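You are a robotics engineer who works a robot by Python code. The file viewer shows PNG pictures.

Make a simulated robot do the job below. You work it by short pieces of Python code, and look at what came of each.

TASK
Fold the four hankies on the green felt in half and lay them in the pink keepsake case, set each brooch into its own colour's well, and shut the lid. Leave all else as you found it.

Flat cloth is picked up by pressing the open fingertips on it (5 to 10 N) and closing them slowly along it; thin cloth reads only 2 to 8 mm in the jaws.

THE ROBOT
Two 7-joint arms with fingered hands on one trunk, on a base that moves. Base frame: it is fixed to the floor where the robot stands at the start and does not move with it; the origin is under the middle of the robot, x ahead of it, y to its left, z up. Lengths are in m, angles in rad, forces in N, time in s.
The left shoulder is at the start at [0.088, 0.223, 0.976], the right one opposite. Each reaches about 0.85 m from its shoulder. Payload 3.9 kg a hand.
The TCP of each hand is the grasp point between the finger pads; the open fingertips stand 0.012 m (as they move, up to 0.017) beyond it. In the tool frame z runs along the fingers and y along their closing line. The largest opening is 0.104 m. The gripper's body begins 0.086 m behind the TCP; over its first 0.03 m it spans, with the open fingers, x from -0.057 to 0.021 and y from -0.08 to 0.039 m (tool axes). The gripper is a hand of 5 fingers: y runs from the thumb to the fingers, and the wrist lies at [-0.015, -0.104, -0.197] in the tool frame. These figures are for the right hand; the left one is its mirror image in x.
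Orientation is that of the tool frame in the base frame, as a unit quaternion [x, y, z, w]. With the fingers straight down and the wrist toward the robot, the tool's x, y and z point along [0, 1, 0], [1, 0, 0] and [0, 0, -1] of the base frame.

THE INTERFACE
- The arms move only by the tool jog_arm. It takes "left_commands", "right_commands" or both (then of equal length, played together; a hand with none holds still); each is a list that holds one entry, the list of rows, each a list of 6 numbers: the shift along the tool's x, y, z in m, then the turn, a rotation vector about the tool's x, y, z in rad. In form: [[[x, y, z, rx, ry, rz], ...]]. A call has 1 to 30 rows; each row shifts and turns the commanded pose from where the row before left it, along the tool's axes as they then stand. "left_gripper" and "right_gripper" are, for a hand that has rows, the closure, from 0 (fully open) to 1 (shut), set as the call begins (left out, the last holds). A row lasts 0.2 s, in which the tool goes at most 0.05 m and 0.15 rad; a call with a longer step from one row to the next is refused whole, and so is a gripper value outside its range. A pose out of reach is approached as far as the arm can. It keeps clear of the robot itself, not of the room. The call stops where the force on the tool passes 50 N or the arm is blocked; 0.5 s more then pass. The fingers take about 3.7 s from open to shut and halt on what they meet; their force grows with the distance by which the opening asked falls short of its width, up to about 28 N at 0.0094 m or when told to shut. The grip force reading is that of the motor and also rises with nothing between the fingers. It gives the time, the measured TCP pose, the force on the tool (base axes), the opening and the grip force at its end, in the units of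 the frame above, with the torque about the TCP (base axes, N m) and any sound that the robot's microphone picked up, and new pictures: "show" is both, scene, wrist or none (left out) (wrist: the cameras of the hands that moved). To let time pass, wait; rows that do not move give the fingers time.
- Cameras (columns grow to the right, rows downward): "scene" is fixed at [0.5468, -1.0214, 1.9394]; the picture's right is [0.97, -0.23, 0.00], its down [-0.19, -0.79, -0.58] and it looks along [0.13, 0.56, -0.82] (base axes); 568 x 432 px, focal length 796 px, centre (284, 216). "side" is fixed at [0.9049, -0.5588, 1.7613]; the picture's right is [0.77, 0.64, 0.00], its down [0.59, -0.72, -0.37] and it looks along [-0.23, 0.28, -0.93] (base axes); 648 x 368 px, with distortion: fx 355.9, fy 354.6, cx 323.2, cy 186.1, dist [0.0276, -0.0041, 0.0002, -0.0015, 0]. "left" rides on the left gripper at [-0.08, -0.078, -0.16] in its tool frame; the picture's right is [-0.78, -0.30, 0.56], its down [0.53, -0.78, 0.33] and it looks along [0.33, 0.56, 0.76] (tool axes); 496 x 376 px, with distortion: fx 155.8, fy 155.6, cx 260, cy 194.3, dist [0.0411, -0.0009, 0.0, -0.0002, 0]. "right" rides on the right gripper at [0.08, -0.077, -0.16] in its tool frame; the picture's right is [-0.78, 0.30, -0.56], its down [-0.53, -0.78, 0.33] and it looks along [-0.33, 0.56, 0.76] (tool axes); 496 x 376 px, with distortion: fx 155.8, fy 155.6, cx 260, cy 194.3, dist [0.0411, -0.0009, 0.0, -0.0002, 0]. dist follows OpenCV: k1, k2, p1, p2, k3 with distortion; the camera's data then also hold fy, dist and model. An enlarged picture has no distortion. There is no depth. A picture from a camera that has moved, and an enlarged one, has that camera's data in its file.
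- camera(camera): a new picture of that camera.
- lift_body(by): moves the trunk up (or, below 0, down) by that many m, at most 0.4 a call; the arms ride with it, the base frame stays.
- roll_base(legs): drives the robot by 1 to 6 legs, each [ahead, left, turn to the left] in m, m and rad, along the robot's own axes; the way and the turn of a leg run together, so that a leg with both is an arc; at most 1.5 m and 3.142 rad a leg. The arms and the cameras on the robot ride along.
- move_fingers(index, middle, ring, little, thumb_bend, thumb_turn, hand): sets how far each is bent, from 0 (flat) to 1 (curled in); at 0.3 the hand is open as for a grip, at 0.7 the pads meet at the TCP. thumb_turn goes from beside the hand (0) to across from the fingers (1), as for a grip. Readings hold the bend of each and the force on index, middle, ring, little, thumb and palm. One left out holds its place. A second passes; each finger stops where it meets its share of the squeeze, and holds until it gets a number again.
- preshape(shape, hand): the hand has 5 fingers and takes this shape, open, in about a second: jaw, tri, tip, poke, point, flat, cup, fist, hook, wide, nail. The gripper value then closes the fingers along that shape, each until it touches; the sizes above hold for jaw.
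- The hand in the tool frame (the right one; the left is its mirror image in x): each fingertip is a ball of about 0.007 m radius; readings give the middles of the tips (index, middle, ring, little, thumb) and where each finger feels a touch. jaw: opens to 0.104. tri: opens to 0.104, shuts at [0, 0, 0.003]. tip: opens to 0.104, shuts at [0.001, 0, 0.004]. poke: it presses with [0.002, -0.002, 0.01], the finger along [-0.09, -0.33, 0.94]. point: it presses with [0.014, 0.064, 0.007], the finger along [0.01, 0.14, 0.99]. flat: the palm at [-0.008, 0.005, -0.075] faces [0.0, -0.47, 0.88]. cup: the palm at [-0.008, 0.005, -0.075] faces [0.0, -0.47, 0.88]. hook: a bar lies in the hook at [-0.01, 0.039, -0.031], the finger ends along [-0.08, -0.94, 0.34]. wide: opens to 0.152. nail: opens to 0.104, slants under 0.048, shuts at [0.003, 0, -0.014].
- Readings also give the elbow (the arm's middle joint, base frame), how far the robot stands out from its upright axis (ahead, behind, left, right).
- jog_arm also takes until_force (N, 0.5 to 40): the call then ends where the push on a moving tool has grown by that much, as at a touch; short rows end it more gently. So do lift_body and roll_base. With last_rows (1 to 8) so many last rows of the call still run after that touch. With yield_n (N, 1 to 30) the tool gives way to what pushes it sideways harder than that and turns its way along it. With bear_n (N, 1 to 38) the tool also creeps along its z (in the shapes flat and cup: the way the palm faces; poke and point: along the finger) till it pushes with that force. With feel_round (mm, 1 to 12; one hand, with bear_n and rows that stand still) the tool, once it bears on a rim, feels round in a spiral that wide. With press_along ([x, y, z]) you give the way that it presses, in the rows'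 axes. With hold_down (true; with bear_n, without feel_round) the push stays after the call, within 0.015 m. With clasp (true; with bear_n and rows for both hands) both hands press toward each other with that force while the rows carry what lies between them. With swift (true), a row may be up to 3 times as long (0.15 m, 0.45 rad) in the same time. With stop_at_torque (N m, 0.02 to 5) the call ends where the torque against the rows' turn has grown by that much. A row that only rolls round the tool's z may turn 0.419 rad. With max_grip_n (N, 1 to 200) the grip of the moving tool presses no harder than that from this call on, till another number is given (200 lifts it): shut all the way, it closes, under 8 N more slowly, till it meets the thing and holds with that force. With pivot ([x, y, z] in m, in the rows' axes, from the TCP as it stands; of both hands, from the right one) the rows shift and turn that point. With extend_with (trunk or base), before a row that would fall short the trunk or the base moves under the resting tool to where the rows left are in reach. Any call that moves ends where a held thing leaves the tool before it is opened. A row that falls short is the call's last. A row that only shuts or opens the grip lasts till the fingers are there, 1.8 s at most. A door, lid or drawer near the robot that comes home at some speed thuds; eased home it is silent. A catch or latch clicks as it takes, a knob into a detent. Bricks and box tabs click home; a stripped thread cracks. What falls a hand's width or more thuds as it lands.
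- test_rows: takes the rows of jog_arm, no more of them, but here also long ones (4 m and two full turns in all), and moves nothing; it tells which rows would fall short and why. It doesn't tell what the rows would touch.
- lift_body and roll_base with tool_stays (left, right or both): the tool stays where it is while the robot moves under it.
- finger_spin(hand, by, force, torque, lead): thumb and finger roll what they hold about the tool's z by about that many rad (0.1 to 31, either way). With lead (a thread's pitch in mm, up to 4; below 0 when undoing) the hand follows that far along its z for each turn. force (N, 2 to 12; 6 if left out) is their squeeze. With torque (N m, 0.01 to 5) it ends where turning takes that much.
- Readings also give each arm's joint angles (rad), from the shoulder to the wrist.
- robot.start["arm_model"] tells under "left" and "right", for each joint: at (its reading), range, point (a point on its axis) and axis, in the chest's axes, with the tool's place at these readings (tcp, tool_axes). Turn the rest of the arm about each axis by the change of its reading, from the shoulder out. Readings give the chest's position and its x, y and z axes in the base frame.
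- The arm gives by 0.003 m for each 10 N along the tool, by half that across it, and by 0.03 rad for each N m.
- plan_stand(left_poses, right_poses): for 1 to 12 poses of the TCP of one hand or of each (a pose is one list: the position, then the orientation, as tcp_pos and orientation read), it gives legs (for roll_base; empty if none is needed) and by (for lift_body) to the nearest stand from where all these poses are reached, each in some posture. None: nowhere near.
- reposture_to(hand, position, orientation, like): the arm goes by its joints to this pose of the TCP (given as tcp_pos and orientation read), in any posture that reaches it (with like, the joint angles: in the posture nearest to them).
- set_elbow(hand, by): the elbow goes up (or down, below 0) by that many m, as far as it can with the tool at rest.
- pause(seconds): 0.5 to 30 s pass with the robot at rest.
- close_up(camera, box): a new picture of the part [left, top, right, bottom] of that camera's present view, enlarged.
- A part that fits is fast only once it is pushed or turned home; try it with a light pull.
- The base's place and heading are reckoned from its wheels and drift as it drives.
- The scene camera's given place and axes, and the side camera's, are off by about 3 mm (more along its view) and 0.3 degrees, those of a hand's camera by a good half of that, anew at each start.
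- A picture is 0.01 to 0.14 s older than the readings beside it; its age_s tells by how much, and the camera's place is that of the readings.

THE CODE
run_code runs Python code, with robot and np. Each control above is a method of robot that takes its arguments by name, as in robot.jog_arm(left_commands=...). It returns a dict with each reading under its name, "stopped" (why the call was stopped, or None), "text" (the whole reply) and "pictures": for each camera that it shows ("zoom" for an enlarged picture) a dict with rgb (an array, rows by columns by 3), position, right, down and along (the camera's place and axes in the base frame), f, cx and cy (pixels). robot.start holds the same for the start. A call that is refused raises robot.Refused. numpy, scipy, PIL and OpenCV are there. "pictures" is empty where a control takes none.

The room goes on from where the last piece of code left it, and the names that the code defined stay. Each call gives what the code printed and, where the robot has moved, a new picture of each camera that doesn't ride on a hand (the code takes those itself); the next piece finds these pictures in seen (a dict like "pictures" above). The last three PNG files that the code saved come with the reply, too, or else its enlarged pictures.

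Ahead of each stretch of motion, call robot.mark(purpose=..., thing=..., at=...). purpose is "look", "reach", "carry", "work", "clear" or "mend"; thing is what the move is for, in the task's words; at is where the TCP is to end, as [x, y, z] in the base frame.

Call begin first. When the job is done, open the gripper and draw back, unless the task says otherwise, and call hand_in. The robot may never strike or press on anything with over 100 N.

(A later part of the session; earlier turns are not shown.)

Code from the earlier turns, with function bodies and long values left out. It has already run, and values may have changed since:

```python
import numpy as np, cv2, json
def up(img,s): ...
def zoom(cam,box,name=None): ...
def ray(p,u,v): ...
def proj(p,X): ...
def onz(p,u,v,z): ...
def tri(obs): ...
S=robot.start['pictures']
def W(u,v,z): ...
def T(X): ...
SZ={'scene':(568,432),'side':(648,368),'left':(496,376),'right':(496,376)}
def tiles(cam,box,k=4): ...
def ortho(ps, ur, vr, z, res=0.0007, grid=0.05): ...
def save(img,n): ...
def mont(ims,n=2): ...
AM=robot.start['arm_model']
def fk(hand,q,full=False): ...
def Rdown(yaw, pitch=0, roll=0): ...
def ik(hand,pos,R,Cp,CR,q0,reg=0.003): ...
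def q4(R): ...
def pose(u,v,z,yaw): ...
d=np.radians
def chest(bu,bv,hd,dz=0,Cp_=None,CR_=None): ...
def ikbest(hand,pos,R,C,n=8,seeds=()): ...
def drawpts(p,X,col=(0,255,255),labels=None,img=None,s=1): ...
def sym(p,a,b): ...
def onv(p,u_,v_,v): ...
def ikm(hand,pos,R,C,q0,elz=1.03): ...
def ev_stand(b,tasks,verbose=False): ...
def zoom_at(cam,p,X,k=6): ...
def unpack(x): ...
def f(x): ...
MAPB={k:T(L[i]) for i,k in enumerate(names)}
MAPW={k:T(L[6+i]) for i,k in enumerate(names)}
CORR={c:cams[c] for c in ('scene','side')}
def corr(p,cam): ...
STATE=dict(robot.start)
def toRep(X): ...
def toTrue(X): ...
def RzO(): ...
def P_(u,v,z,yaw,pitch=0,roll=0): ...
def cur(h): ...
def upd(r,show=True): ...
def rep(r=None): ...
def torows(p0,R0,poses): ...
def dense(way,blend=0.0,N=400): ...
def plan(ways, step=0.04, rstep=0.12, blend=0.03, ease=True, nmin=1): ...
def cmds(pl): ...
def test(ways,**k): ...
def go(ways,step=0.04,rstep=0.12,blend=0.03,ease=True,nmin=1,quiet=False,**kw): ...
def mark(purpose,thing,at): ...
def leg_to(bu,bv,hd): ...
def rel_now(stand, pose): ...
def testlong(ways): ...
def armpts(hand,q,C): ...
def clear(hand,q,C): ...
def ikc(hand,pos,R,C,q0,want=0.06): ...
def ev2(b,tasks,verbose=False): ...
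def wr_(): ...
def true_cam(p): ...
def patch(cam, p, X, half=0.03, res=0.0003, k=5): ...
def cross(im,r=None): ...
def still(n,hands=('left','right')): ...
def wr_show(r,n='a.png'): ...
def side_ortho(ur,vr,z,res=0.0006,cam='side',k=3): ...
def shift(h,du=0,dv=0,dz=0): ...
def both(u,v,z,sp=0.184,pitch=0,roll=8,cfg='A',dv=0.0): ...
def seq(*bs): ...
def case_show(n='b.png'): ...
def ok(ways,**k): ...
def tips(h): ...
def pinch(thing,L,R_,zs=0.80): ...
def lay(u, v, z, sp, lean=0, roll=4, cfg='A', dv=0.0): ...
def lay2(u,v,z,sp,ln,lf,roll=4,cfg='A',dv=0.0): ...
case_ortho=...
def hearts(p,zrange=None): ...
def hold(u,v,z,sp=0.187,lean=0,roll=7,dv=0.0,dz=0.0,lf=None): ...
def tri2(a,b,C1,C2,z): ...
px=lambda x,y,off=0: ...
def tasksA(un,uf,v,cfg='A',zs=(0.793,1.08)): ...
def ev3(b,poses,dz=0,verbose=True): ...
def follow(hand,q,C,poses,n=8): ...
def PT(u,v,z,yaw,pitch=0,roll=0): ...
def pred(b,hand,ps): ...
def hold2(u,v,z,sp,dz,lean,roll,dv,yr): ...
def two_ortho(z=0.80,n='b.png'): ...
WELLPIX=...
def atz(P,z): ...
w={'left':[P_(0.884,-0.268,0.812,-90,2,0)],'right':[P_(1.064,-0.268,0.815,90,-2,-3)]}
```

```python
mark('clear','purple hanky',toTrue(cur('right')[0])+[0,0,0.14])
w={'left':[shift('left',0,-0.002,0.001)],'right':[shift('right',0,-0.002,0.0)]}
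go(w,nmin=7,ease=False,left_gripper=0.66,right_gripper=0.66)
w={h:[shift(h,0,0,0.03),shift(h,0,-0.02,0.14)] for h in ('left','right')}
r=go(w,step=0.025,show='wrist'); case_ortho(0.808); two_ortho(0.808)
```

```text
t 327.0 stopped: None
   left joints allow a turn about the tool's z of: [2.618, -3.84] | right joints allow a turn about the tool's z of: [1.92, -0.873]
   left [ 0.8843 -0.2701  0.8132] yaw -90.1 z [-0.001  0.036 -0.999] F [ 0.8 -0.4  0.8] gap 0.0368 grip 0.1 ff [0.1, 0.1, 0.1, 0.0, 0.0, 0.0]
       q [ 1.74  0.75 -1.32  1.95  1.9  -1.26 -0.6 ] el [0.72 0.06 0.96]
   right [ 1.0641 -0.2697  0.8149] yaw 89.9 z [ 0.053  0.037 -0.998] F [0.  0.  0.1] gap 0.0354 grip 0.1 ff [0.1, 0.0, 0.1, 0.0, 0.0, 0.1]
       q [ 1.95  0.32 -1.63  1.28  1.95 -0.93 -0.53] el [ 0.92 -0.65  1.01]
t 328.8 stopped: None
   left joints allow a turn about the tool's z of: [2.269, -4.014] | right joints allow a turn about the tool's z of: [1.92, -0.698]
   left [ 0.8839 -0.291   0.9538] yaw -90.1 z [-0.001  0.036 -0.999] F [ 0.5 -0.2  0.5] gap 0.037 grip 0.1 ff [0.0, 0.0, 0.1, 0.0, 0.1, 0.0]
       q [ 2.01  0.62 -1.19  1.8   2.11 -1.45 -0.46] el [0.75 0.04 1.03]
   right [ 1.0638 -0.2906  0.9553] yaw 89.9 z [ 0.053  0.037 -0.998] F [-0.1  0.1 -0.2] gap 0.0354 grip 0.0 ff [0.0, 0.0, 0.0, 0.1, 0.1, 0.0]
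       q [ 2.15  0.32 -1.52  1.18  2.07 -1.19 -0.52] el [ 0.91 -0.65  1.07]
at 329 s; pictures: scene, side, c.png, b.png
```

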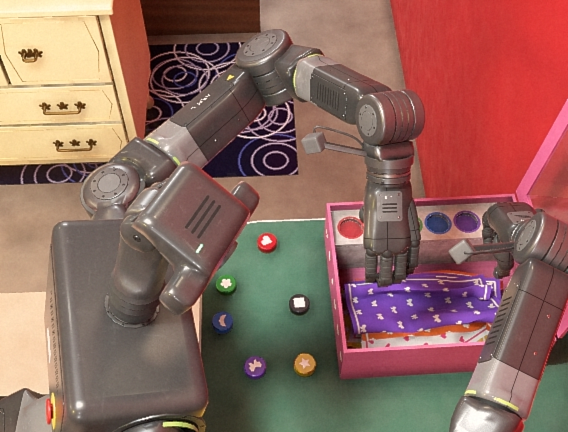

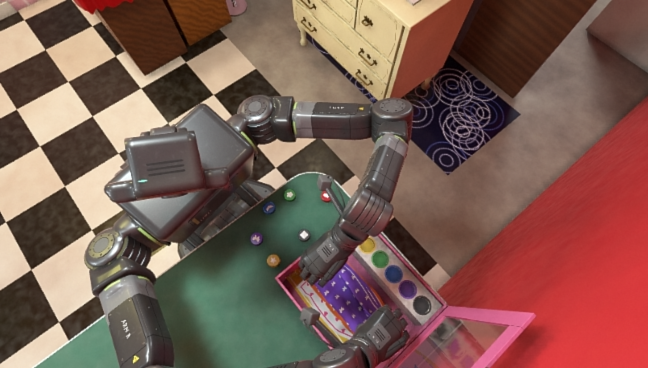

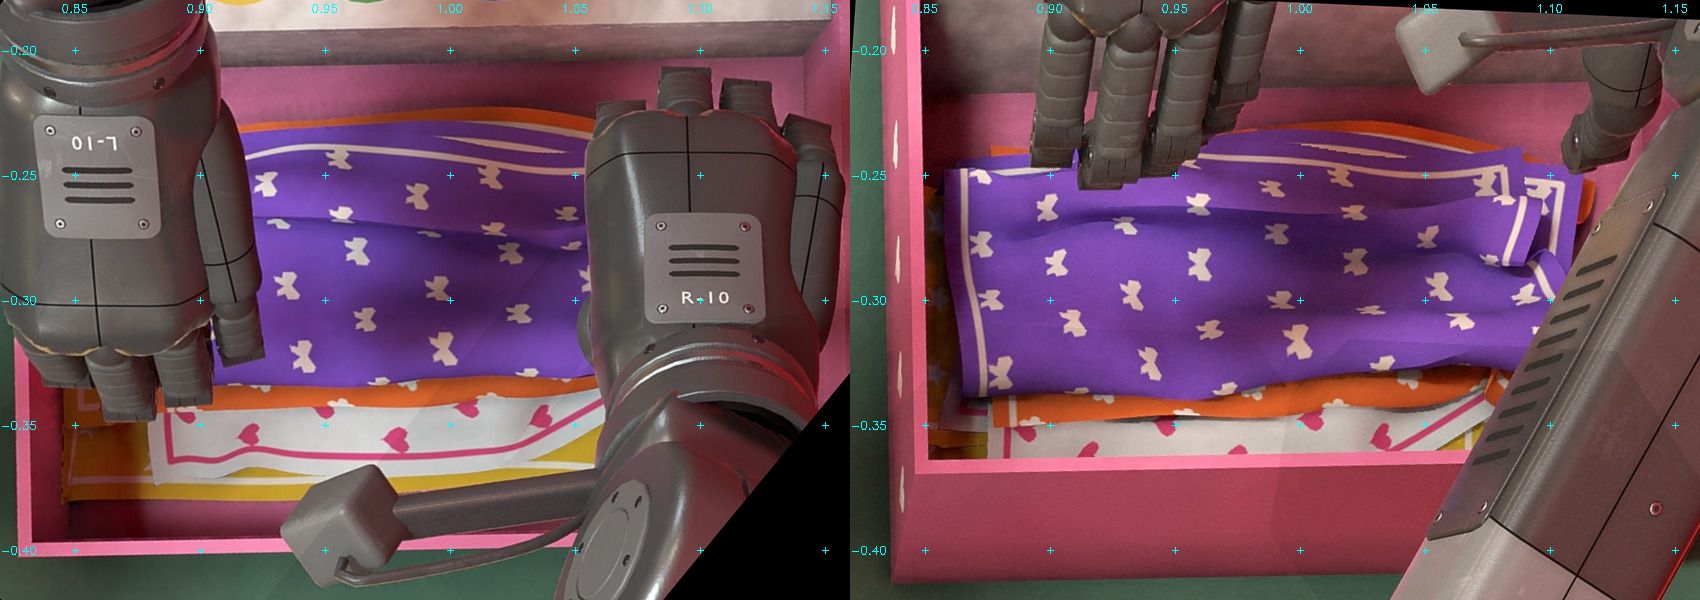

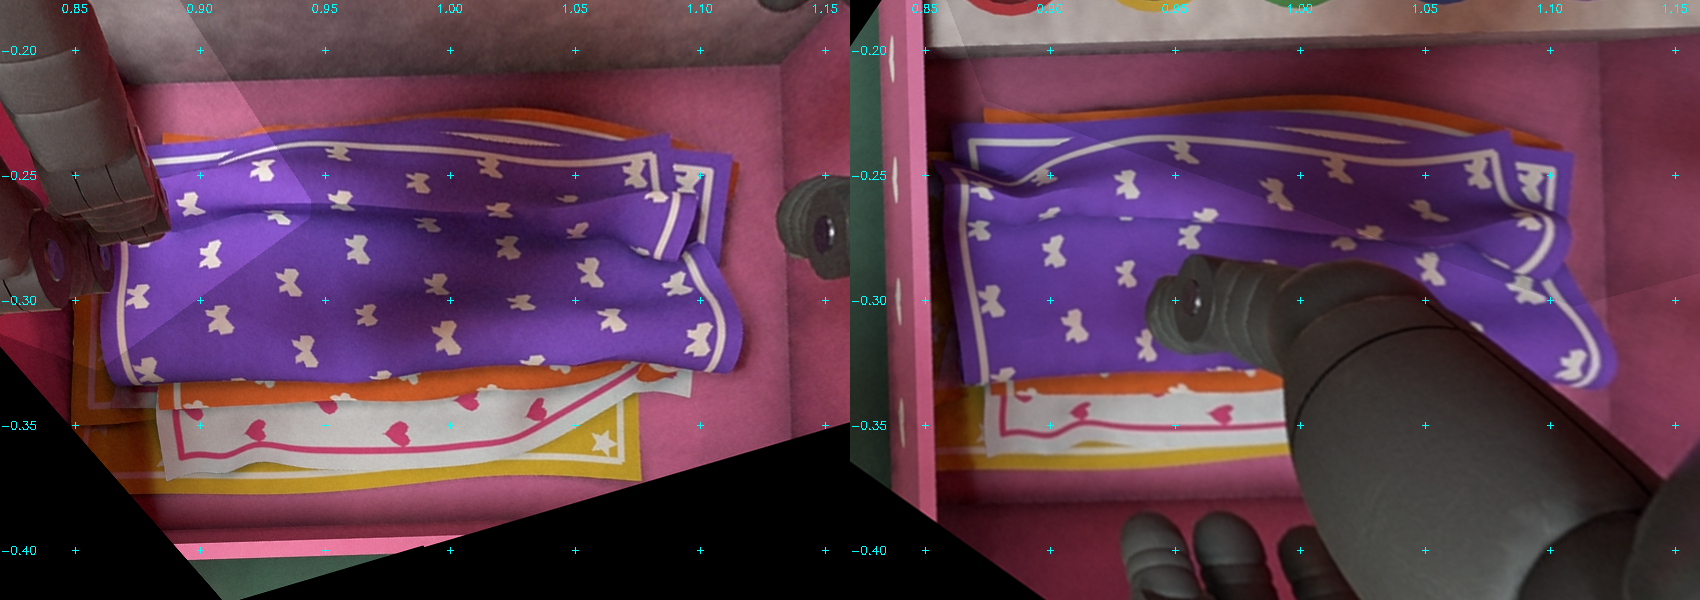

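```python
rows=[]
for c in ('side','scene'):
    rows.append(np.hstack([cross(WELLPIX[(c,n)][0].copy(),0.01835/0.0003) for n in MAPW]))
save(np.vstack(rows),'a.png'); print({n:MAPW[n] for n in MAPW})
pl=robot.camera(camera='left')['pictures']['left']
zz=[zoom_at('left',pl,toRep(W(*MAPB[n][:2],0.79)),8)['rgb'] for n in ('black','blue','yellow','purple')]
save(mont(zz),'b.png')
zz=[zoom_at('scene',S['scene'],W(*MAPB[n][:2],0.79),10)['rgb'] for n in ('black','yellow')]
save(mont(zz),'c.png')
```

```text
{'red': array([ 0.8734, -0.1746,  0.8599]), 'yellow': array([ 0.9213, -0.1746,  0.8599]), 'green': array([ 0.9694, -0.1745,  0.8599]), 'blue': array([ 1.0174, -0.1745,  0.8599]), 'purple': array([ 1.0654, -0.1745,  0.8599]), 'black': array([ 1.1136, -0.1745,  0.8599])}
at 329 s; pictures: a.png, b.png, c.png
```

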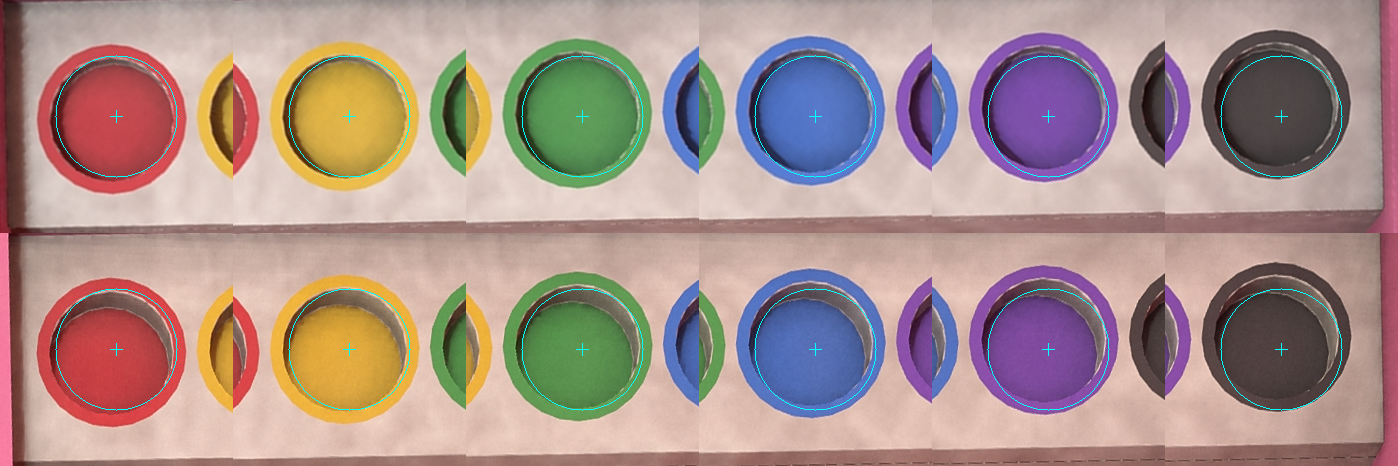

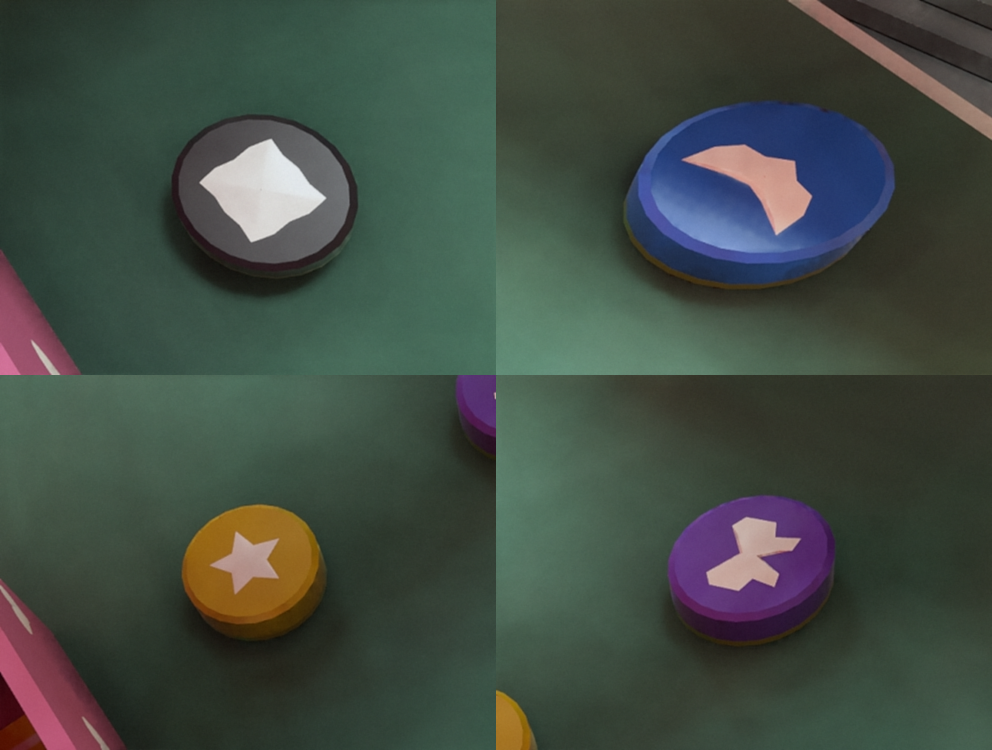

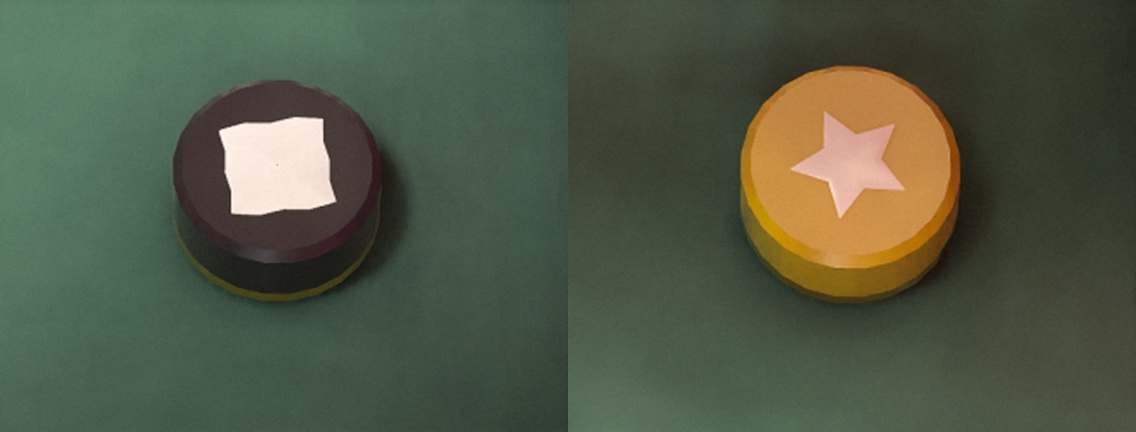

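```python
MAPW={n:np.array([u,v,0.860]) for n,u,v in (('red',0.8719,-0.1713),('yellow',0.9198,-0.1705),('green',0.9679,-0.1696),('blue',1.0159,-0.1688),('purple',1.0639,-0.1679),('black',1.112,-0.1670))}
z=zoom('right',[225,155,345,280]); p,R=cur('right')
def plane_ortho(z,p,R,x,yr=(-0.075,0.075),zr=(-0.09,0.02),res=0.00015):
    ys=np.arange(yr[0],yr[1],res); zs=np.arange(zr[0],zr[1],res); Y,Z=np.meshgrid(ys,zs)
    X=p+(R@np.stack([np.full(Y.size,x),Y.ravel(),Z.ravel()])).T
    uv,_=proj(z,X); im=cv2.remap(z['rgb'],uv[:,0].reshape(Y.shape).astype(np.float32),uv[:,1].reshape(Y.shape).astype(np.float32),cv2.INTER_CUBIC)
    im=np.ascontiguousarray(np.clip(im.astype(float)*1.6,0,255).astype(np.uint8))
    for y in np.arange(-0.07,0.071,0.01):
        for zz in np.arange(-0.08,0.011,0.01): cv2.drawMarker(im,(int((y-yr[0])/res),int((zz-zr[0])/res)),(0,255,255),cv2.MARKER_CROSS,5 if abs(y)+abs(zz)>1e-6 else 15,1)
    return im
z=zoom('right',[225,150,400,300])
save(np.hstack([plane_ortho(z,p,R,0.013),plane_ortho(z,p,R,0.009)]),'a.png')
print(STATE['right_fingertips'],STATE['right_bend'])
```

```text
[[0.0057, 0.0251, 0.0042], [-0.0108, 0.0248, 0.0041], [-0.0286, 0.0258, 0.0003], [-0.0433, 0.027, -0.0116], [-0.0001, -0.0254, 0.0022]] [0.56, 0.56, 0.56, 0.57, 0.57, 1.0]
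at 329 s; pictures: a.png
```

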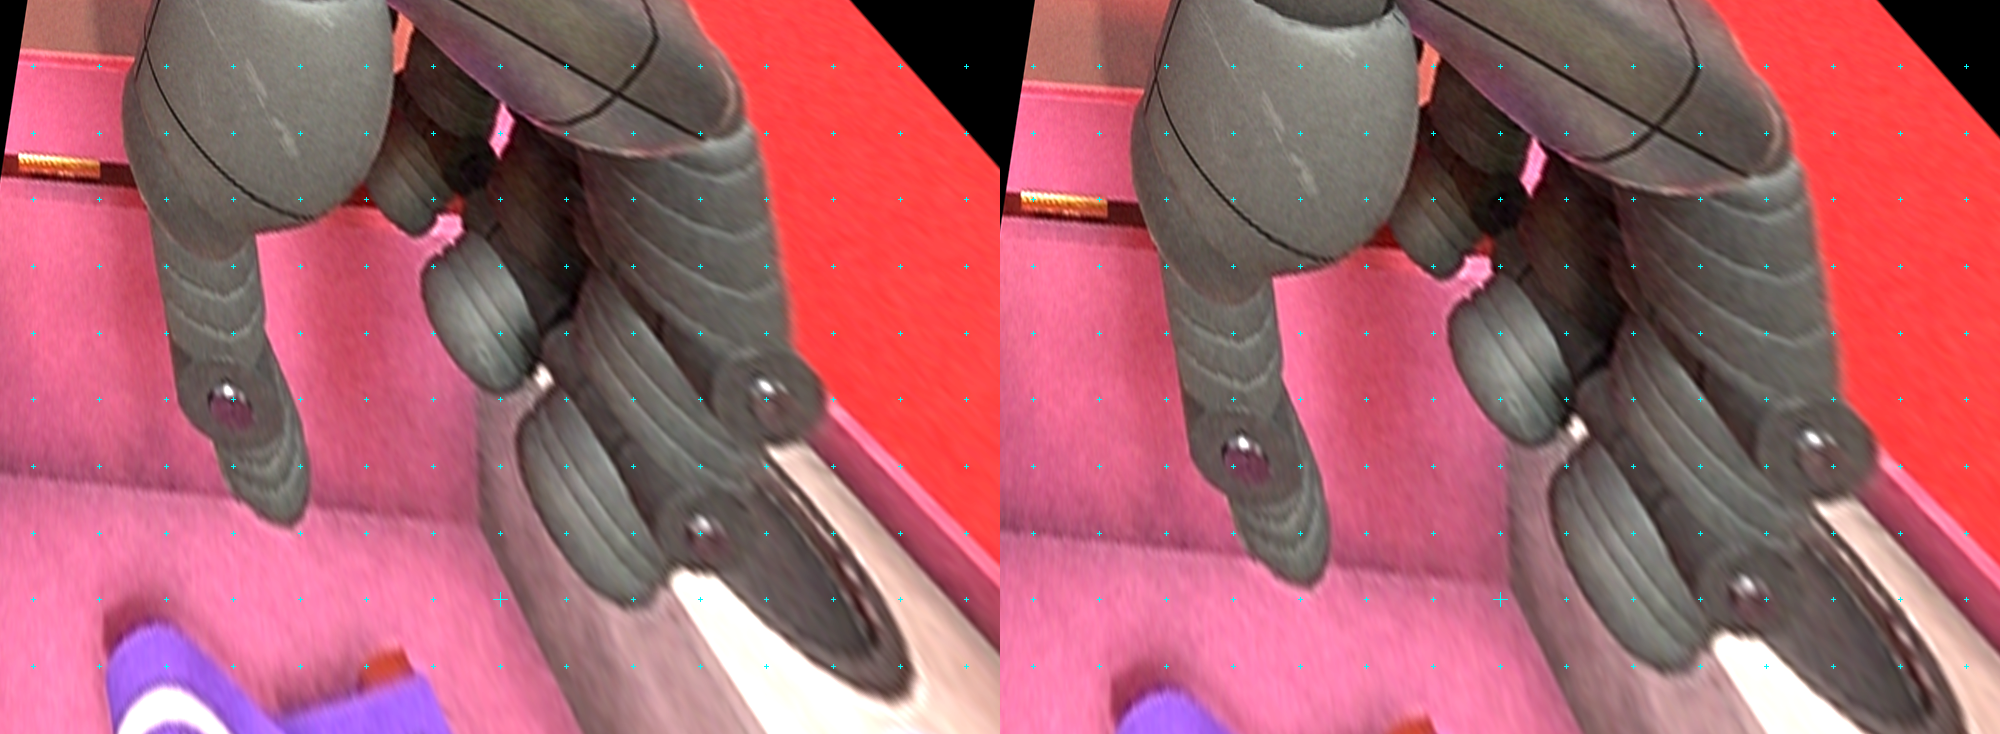

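```python
def ev4(b,verbose=False):
    C=chest(b[0],b[1],d(b[2])); res={}
    for hand,pyaws,wyaws in (('left',(-90,-60),(-55,)),('right',(90,60),(55,))):
        q0=np.array(STATE[hand+'_joint angles'])
        for n in MAPB:
            pk=[]
            for y in pyaws:
                q,e,m,c=ikc(hand,W(*MAPB[n][:2],0.7955),Rdown(d(y),0,0),C,q0); pk.append((m if e<0.002 else -e,y,c[2]))
            wy=wyaws[0] if n!='black' else (75 if hand=='left' else -60)
            q1=q0.copy()
            if n=='black': q1[6]+=(1.8 if hand=='left' else 1.8); 
            best=-1
            for qq in (q1,q0):
                q,e,m,c=ikc(hand,W(*MAPW[n][:2],0.90),Rdown(d(wy),0,0),C,qq); best=max(best,m if e<0.002 else -e)
            res[hand,n]=(round(max(pk)[0],2),max(pk)[1],round(best,2))
    return res
for b in ((0.36,-0.36,5),(0.40,-0.42,0),(0.40,-0.30,0),(0.38,-0.2,0)):
    r_=ev4(b); print(b)
    for h in ('left','right'): print('  ',h,{n:r_[h,n] for n in MAPB})
```

```text
(0.36, -0.36, 5)
   left {'red': (np.float64(0.37), -90, np.float64(0.71)), 'yellow': (np.float64(0.63), -90, np.float64(0.7)), 'green': (np.float64(0.07), -90, np.float64(0.68)), 'blue': (np.float64(0.08), -90, np.float64(0.65)), 'purple': (np.float64(0.35), -90, np.float64(0.63)), 'black': (np.float64(0.52), -90, np.float64(-0.03))}
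   right {'red': (np.float64(0.47), 90, np.float64(0.51)), 'yellow': (np.float64(0.42), 90, np.float64(0.47)), 'green': (np.float64(0.32), 90, np.float64(0.39)), 'blue': (np.float64(0.13), 90, np.float64(0.26)), 'purple': (np.float64(0.15), 90, np.float64(-0.01)), 'black': (np.float64(0.58), 90, np.float64(-0.1))}
(0.4, -0.42, 0)
   left {'red': (np.float64(0.26), -90, np.float64(0.54)), 'yellow': (np.float64(0.33), -90, np.float64(0.67)), 'green': (np.float64(-0.02), -90, np.float64(0.66)), 'blue': (np.float64(-0.03), -90, np.float64(0.64)), 'purple': (np.float64(0.06), -90, np.float64(0.61)), 'black': (np.float64(0.29), -90, np.float64(0.23))}
   right {'red': (np.float64(0.18), 90, np.float64(0.22)), 'yellow': (np.float64(0.44), 90, np.float64(0.18)), 'green': (np.float64(0.35), 90, np.float64(0.1)), 'blue': (np.float64(0.25), 90, np.float64(-0.01)), 'purple': (np.float64(0.19), 90, np.float64(-0.03)), 'black': (np.float64(0.56), 90, np.float64(-0.13))}
(0.4, -0.3, 0)
   left {'red': (np.float64(0.12), -90, np.float64(0.46)), 'yellow': (np.float64(0.51), -90, np.float64(0.64)), 'green': (np.float64(-0.03), -90, np.float64(0.73)), 'blue': (np.float64(-0.01), -90, np.float64(0.71)), 'purple': (np.float64(0.27), -90, np.float64(0.69)), 'black': (np.float64(0.33), -90, np.float64(0.17))}
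   right {'red': (np.float64(0.53), 90, np.float64(0.58)), 'yellow': (np.float64(0.31), 90, np.float64(0.55)), 'green': (np.float64(0.13), 90, np.float64(0.51)), 'blue': (np.float64(-0.01), 90, np.float64(0.42)), 'purple': (np.float64(0.03), 90, np.float64(0.28)), 'black': (np.float64(0.41), 90, np.float64(-0.07))}
(0.38, -0.2, 0)
   left {'red': (np.float64(0.21), -90, np.float64(0.59)), 'yellow': (np.float64(0.47), -90, np.float64(0.76)), 'green': (np.float64(0.1), -90, np.float64(0.76)), 'blue': (np.float64(0.24), -90, np.float64(0.78)), 'purple': (np.float64(0.45), -90, np.float64(0.69)), 'black': (np.float64(0.55), -90, np.float64(-0.03))}
   right {'red': (np.float64(0.36), 90, np.float64(0.67)), 'yellow': (np.float64(0.39), 90, np.float64(0.81)), 'green': (np.float64(-0.0), 90, np.float64(0.74)), 'blue': (np.float64(-0.02), 90, np.float64(0.66)), 'purple': (np.float64(0.12), 90, np.float64(0.52)), 'black': (np.float64(0.37), 90, np.float64(-0.04))}
at 329 s; pictures: none, as the robot has not moved
```

```python
za=zoom('side',[410,290,545,368]); zb=zoom('scene',[470,90,568,330]); zc=zoom('right',[300,60,496,376])
save(mont([za['rgb'],zb['rgb'],zc['rgb']],3),'a.png')
```

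```text
at 329 s; pictures: a.png
```

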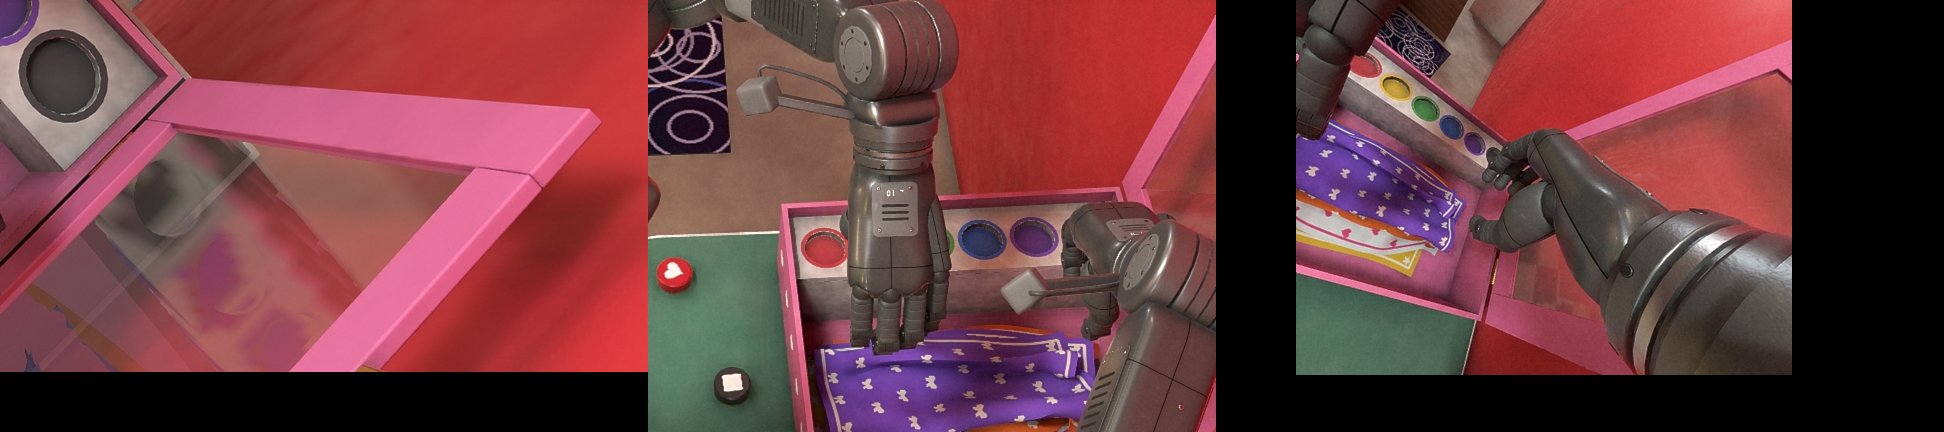

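```python
def predq(b,hand,ps,q0=None,short=True):
    C=chest(b[0],b[1],d(b[2])); lo,hi=np.array(AM[hand]['range']).T; o=follow(hand,STATE[hand+'_joint angles'] if q0 is None else q0,C,[PT(*p) for p in ps],n=6)
    for p,(q,e) in zip(ps,o):
        print(np.round(p,3),q.round(2),'e',round(e,3),'m',round(np.min(np.minimum(q-lo,hi-q)),2),'tab',clear(hand,q,C)[2].round(3),'el',T(C[1]@fk(hand,q,True)[2][3]+C[0]).round(2))
    return o[-1][0]
def rnd(order):
    ps=[]
    for n,yp,yw in order: ps+=[(*MAPB[n][:2],0.796,yp),(*MAPW[n][:2],0.875,yw)]
    return ps
for b in ((0.32,-0.27,0),(0.34,-0.24,0)):
    print(b); q=predq(b,'left',rnd([('red',-70,-58),('green',-80,-50),('blue',-80,-50),('purple',-80,-50),('yellow',60,45)])+[(*MAPB['black'][:2],0.796,70)])
for b in ((0.46,-0.36,5),(0.47,-0.40,0)):
    print(b); predq(b,'left',[(0.95,-0.25,0.93,70),(*MAPW['black'][:2],0.875,75)],q)
```

```text
(0.32, -0.27, 0)
[  0.734  -0.149   0.796 -70.   ] [ 1.73  1.05 -1.37  2.25  1.61 -1.04 -0.03] e 0.0 m 0.27 tab 0.062 el [0.58 0.23 0.96]
[  0.872  -0.171   0.875 -58.   ] [ 1.9   0.75 -1.33  1.74  1.66 -1.18 -0.  ] e 0.0 m 0.77 tab 0.132 el [0.66 0.16 0.99]
[  0.664  -0.23    0.796 -80.   ] [ 1.76  0.81 -1.4   2.39  1.48 -1.05  0.21] e 0.0 m 0.12 tab 0.062 el [0.64 0.18 0.96]
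[  0.968  -0.17    0.875 -50.   ] [ 1.9   0.57 -1.35  1.34  1.62 -1.18 -0.1 ] e 0.0 m 0.83 tab 0.135 el [0.69 0.11 1.  ]
[  0.657  -0.299   0.796 -80.   ] [ 1.78  0.55 -1.44  2.32  1.34 -1.08  0.42] e 0.0 m 0.2 tab 0.062 el [0.69 0.11 0.96]
[  1.016  -0.169   0.875 -50.   ] [ 1.9   0.43 -1.32  1.05  1.64 -1.2  -0.27] e 0.0 m 0.8 tab 0.136 el [0.71 0.07 1.  ]
[  0.708  -0.38    0.796 -80.   ] [ 1.78  0.29 -1.45  1.99  1.35 -1.07  0.34] e 0.0 m 0.52 tab 0.062 el [0.72 0.03 0.96]
[  1.064  -0.168   0.875 -50.   ] [ 1.92  0.23 -1.28  0.61  1.67 -1.24 -0.52] e 0.0 m 0.58 tab 0.141 el [0.73 0.01 1.01]
[ 0.785 -0.379  0.796 60.   ] [ 2.04 -0.29 -1.72  1.32  1.48 -1.99  2.59] e 0.0 m 0.02 tab 0.062 el [ 0.71 -0.16  1.03]
[ 0.92  -0.17   0.875 45.   ] [ 2.2   0.33 -1.75  1.54  1.3  -1.76  1.92] e 0.0 m 0.25 tab 0.141 el [0.7  0.04 1.08]
[ 0.783 -0.272  0.796 70.   ] [ 2.08  0.   -1.76  1.65  1.59 -1.99  2.8 ] e 0.0 m 0.02 tab 0.062 el [ 0.72 -0.07  1.05]
(0.34, -0.24, 0)
[  0.734  -0.149   0.796 -70.   ] [ 1.75  0.98 -1.39  2.32  1.52 -1.04  0.13] e 0.0 m 0.2 tab 0.062 el [0.62 0.24 0.96]
[  0.872  -0.171   0.875 -58.   ] [ 1.91  0.71 -1.34  1.81  1.61 -1.18  0.12] e 0.0 m 0.7 tab 0.135 el [0.68 0.18 1.  ]
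[  0.664  -0.23    0.796 -80.   ] [ 1.78  0.69 -1.42  2.42  1.38 -1.07  0.38] e 0.0 m 0.09 tab 0.062 el [0.69 0.18 0.96]
[  0.968  -0.17    0.875 -50.   ] [ 1.91  0.55 -1.36  1.43  1.57 -1.17  0.02] e 0.0 m 0.83 tab 0.136 el [0.71 0.14 1.  ]
[  0.657  -0.299   0.796 -80.   ] [ 1.79  0.42 -1.45  2.32  1.27 -1.11  0.56] e 0.0 m 0.2 tab 0.062 el [0.73 0.1  0.96]
[  1.016  -0.169   0.875 -50.   ] [ 1.9   0.43 -1.33  1.16  1.6  -1.19 -0.15] e 0.0 m 0.82 tab 0.135 el [0.73 0.1  1.  ]
[  0.708  -0.38    0.796 -80.   ] [ 1.79  0.19 -1.46  1.97  1.3  -1.09  0.44] e 0.0 m 0.54 tab 0.062 el [0.75 0.02 0.96]
[  1.064  -0.168   0.875 -50.   ] [ 1.91  0.27 -1.29  0.8   1.62 -1.22 -0.36] e 0.0 m 0.67 tab 0.139 el [0.74 0.05 1.  ]
[ 0.785 -0.379  0.796 60.   ] [ 2.05 -0.38 -1.71  1.27  1.51 -1.99  2.62] e 0.002 m 0.02 tab 0.062 el [ 0.71 -0.16  1.03]
[ 0.92  -0.17   0.875 45.   ] [ 2.21  0.26 -1.74  1.57  1.34 -1.79  2.  ] e 0.0 m 0.21 tab 0.141 el [0.73 0.05 1.09]
[ 0.783 -0.272  0.796 70.   ] [ 2.09 -0.09 -1.75  1.61  1.64 -1.99  2.86] e 0.0 m 0.02 tab 0.062 el [ 0.74 -0.07  1.05]
(0.46, -0.36, 5)
[ 0.95 -0.25  0.93 70.  ] [ 2.41  0.21 -1.76  1.65  1.71 -1.99  2.43] e 0.0 m 0.02 tab 0.157 el [ 0.8  -0.06  1.15]
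[ 1.112 -0.167  0.875 75.   ] [ 2.21  0.13 -1.94  1.01  1.45 -1.78  1.98] e 0.0 m 0.23 tab 0.141 el [ 0.83 -0.08  1.08]
(0.47, -0.4, 0)
[ 0.95 -0.25  0.93 70.  ] [ 2.47  0.44 -1.82  1.84  1.73 -1.99  2.47] e 0.0 m 0.02 tab 0.146 el [ 0.8  -0.06  1.15]
[ 1.112 -0.167  0.875 75.   ] [ 2.27  0.39 -1.99  1.26  1.45 -1.78  2.04] e 0.0 m 0.23 tab 0.141 el [ 0.84 -0.07  1.09]
at 329 s; pictures: none, as the robot has not moved
```

```python
SA=(0.32,-0.27,0)
mark('reach','red brooch',W(*MAPB['red'][:2],0.7955))
upd(robot.roll_base(legs=[leg_to(*SA)]))
r=upd(robot.preshape(shape='tri',hand='left')); print(STATE['left_fingertips'],STATE['left_bend'])
l=robot.camera(camera='left')['pictures']['left']; up(l['rgb'],2).save('a.png')
save(np.hstack([cross(patch('left',true_cam(l),np.array([*MAPB[n][:2],0.794]))[0],0.017/0.0003) for n in ('black','yellow','green','red','blue','purple')]),'c.png')
```

```text
t 330.9 stopped: None
   left [ 0.7553 -0.2229  0.954 ] yaw -101.5 z [ 0.006  0.036 -0.999] F [ 0.7 -0.3  0.5] gap 0.037 grip 0.0 ff [0.1, 0.0, 0.0, 0.1, 0.0, 0.0]
       q [ 2.01  0.62 -1.19  1.8   2.11 -1.45 -0.46] el [0.69 0.12 1.03]
   right [ 0.9315 -0.2577  0.9558] yaw 78.7 z [ 0.064  0.026 -0.998] F [-0.1 -0.1 -0.3] gap 0.0354 grip 0.2 ff [0.1, 0.0, 0.1, 0.1, 0.0, 0.0]
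       q [ 2.16  0.33 -1.52  1.19  2.07 -1.18 -0.52] el [ 0.71 -0.58  1.07]
t 331.8 stopped: None
   left [ 0.7559 -0.2233  0.9535] yaw -101.5 z [ 0.006  0.036 -0.999] F [ 0.4 -0.1  0.6] gap 0.0982 grip 0.1 ff [0.1, 0.0, 0.1, 0.0, 0.0, 0.1]
       q [ 2.01  0.62 -1.19  1.8   2.11 -1.45 -0.46] el [0.69 0.12 1.03]
   right [ 0.9315 -0.2579  0.9558] yaw 78.7 z [ 0.062  0.026 -0.998] F [-0.1  0.1 -0.5] gap 0.0354 grip 0.2 ff [0.0, 0.0, 0.1, 0.1, 0.0, 0.0]
       q [ 2.16  0.33 -1.52  1.19  2.07 -1.18 -0.52] el [ 0.71 -0.58  1.07]
[[-0.0081, 0.0576, 0.0031], [0.009, 0.0573, 0.0035], [0.0252, -0.0079, -0.052], [0.0365, -0.0092, -0.0564], [0.0001, -0.0587, 0.0021]] [0.31, 0.31, 0.93, 0.92, 0.33, 0.98]
at 332 s; pictures: scene, side, a.png, c.png
```

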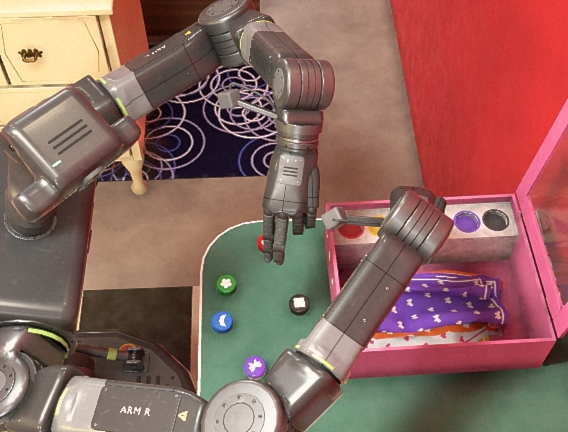

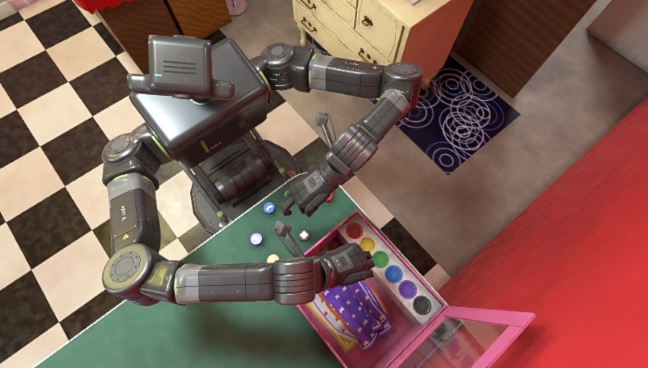

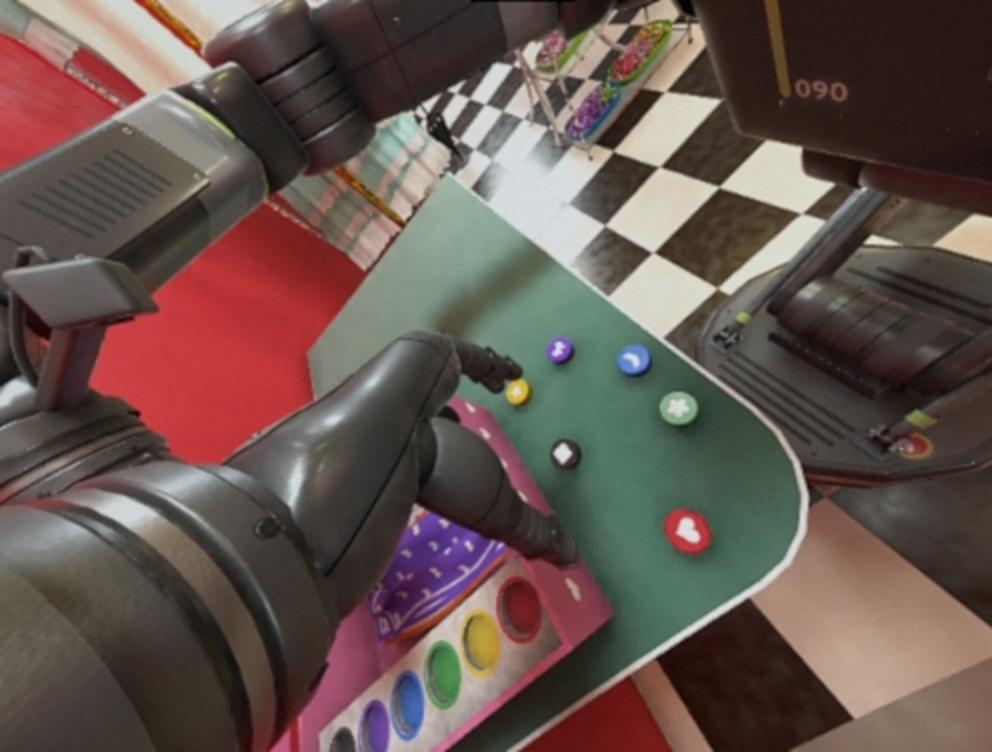

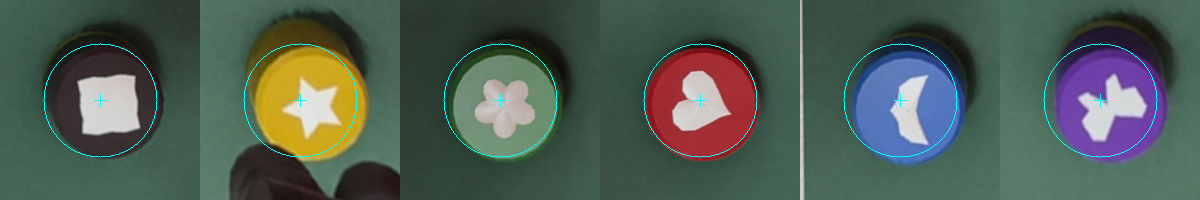

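```python
print(MAPB,MAPW,CORR,SZ)
ps=robot.camera(camera='side')['pictures']['side']; pc=robot.camera(camera='scene')['pictures']['scene']
L,Rr=wr_()
up(ps['rgb'],2).save('a.png'); up(pc['rgb'],2).save('b.png'); up(np.hstack([L['rgb'],Rr['rgb']]),2).save('c.png')
```

```text
{'red': array([ 0.7339, -0.1485,  0.7938]), 'yellow': array([ 0.7853, -0.3787,  0.7938]), 'green': array([ 0.6637, -0.2301,  0.7938]), 'blue': array([ 0.657 , -0.2988,  0.7938]), 'purple': array([ 0.7079, -0.3797,  0.7938]), 'black': array([ 0.7827, -0.2715,  0.7938])} {'red': array([ 0.8719, -0.1713,  0.86  ]), 'yellow': array([ 0.9198, -0.1705,  0.86  ]), 'green': array([ 0.9679, -0.1696,  0.86  ]), 'blue': array([ 1.0159, -0.1688,  0.86  ]), 'purple': array([ 1.0639, -0.1679,  0.86  ]), 'black': array([ 1.112, -0.167,  0.86 ])} {'scene': (array([ 0.0003, -0.0011, -0.0015]), array([-0.0038, -0.    , -0.0018])), 'side': (array([ 0.0012, -0.0009, -0.0002]), array([-0.0003, -0.0034,  0.0006]))} {'scene': (568, 432), 'side': (648, 368), 'left': (496, 376), 'right': (496, 376)}
at 332 s; pictures: a.png, b.png, c.png
```

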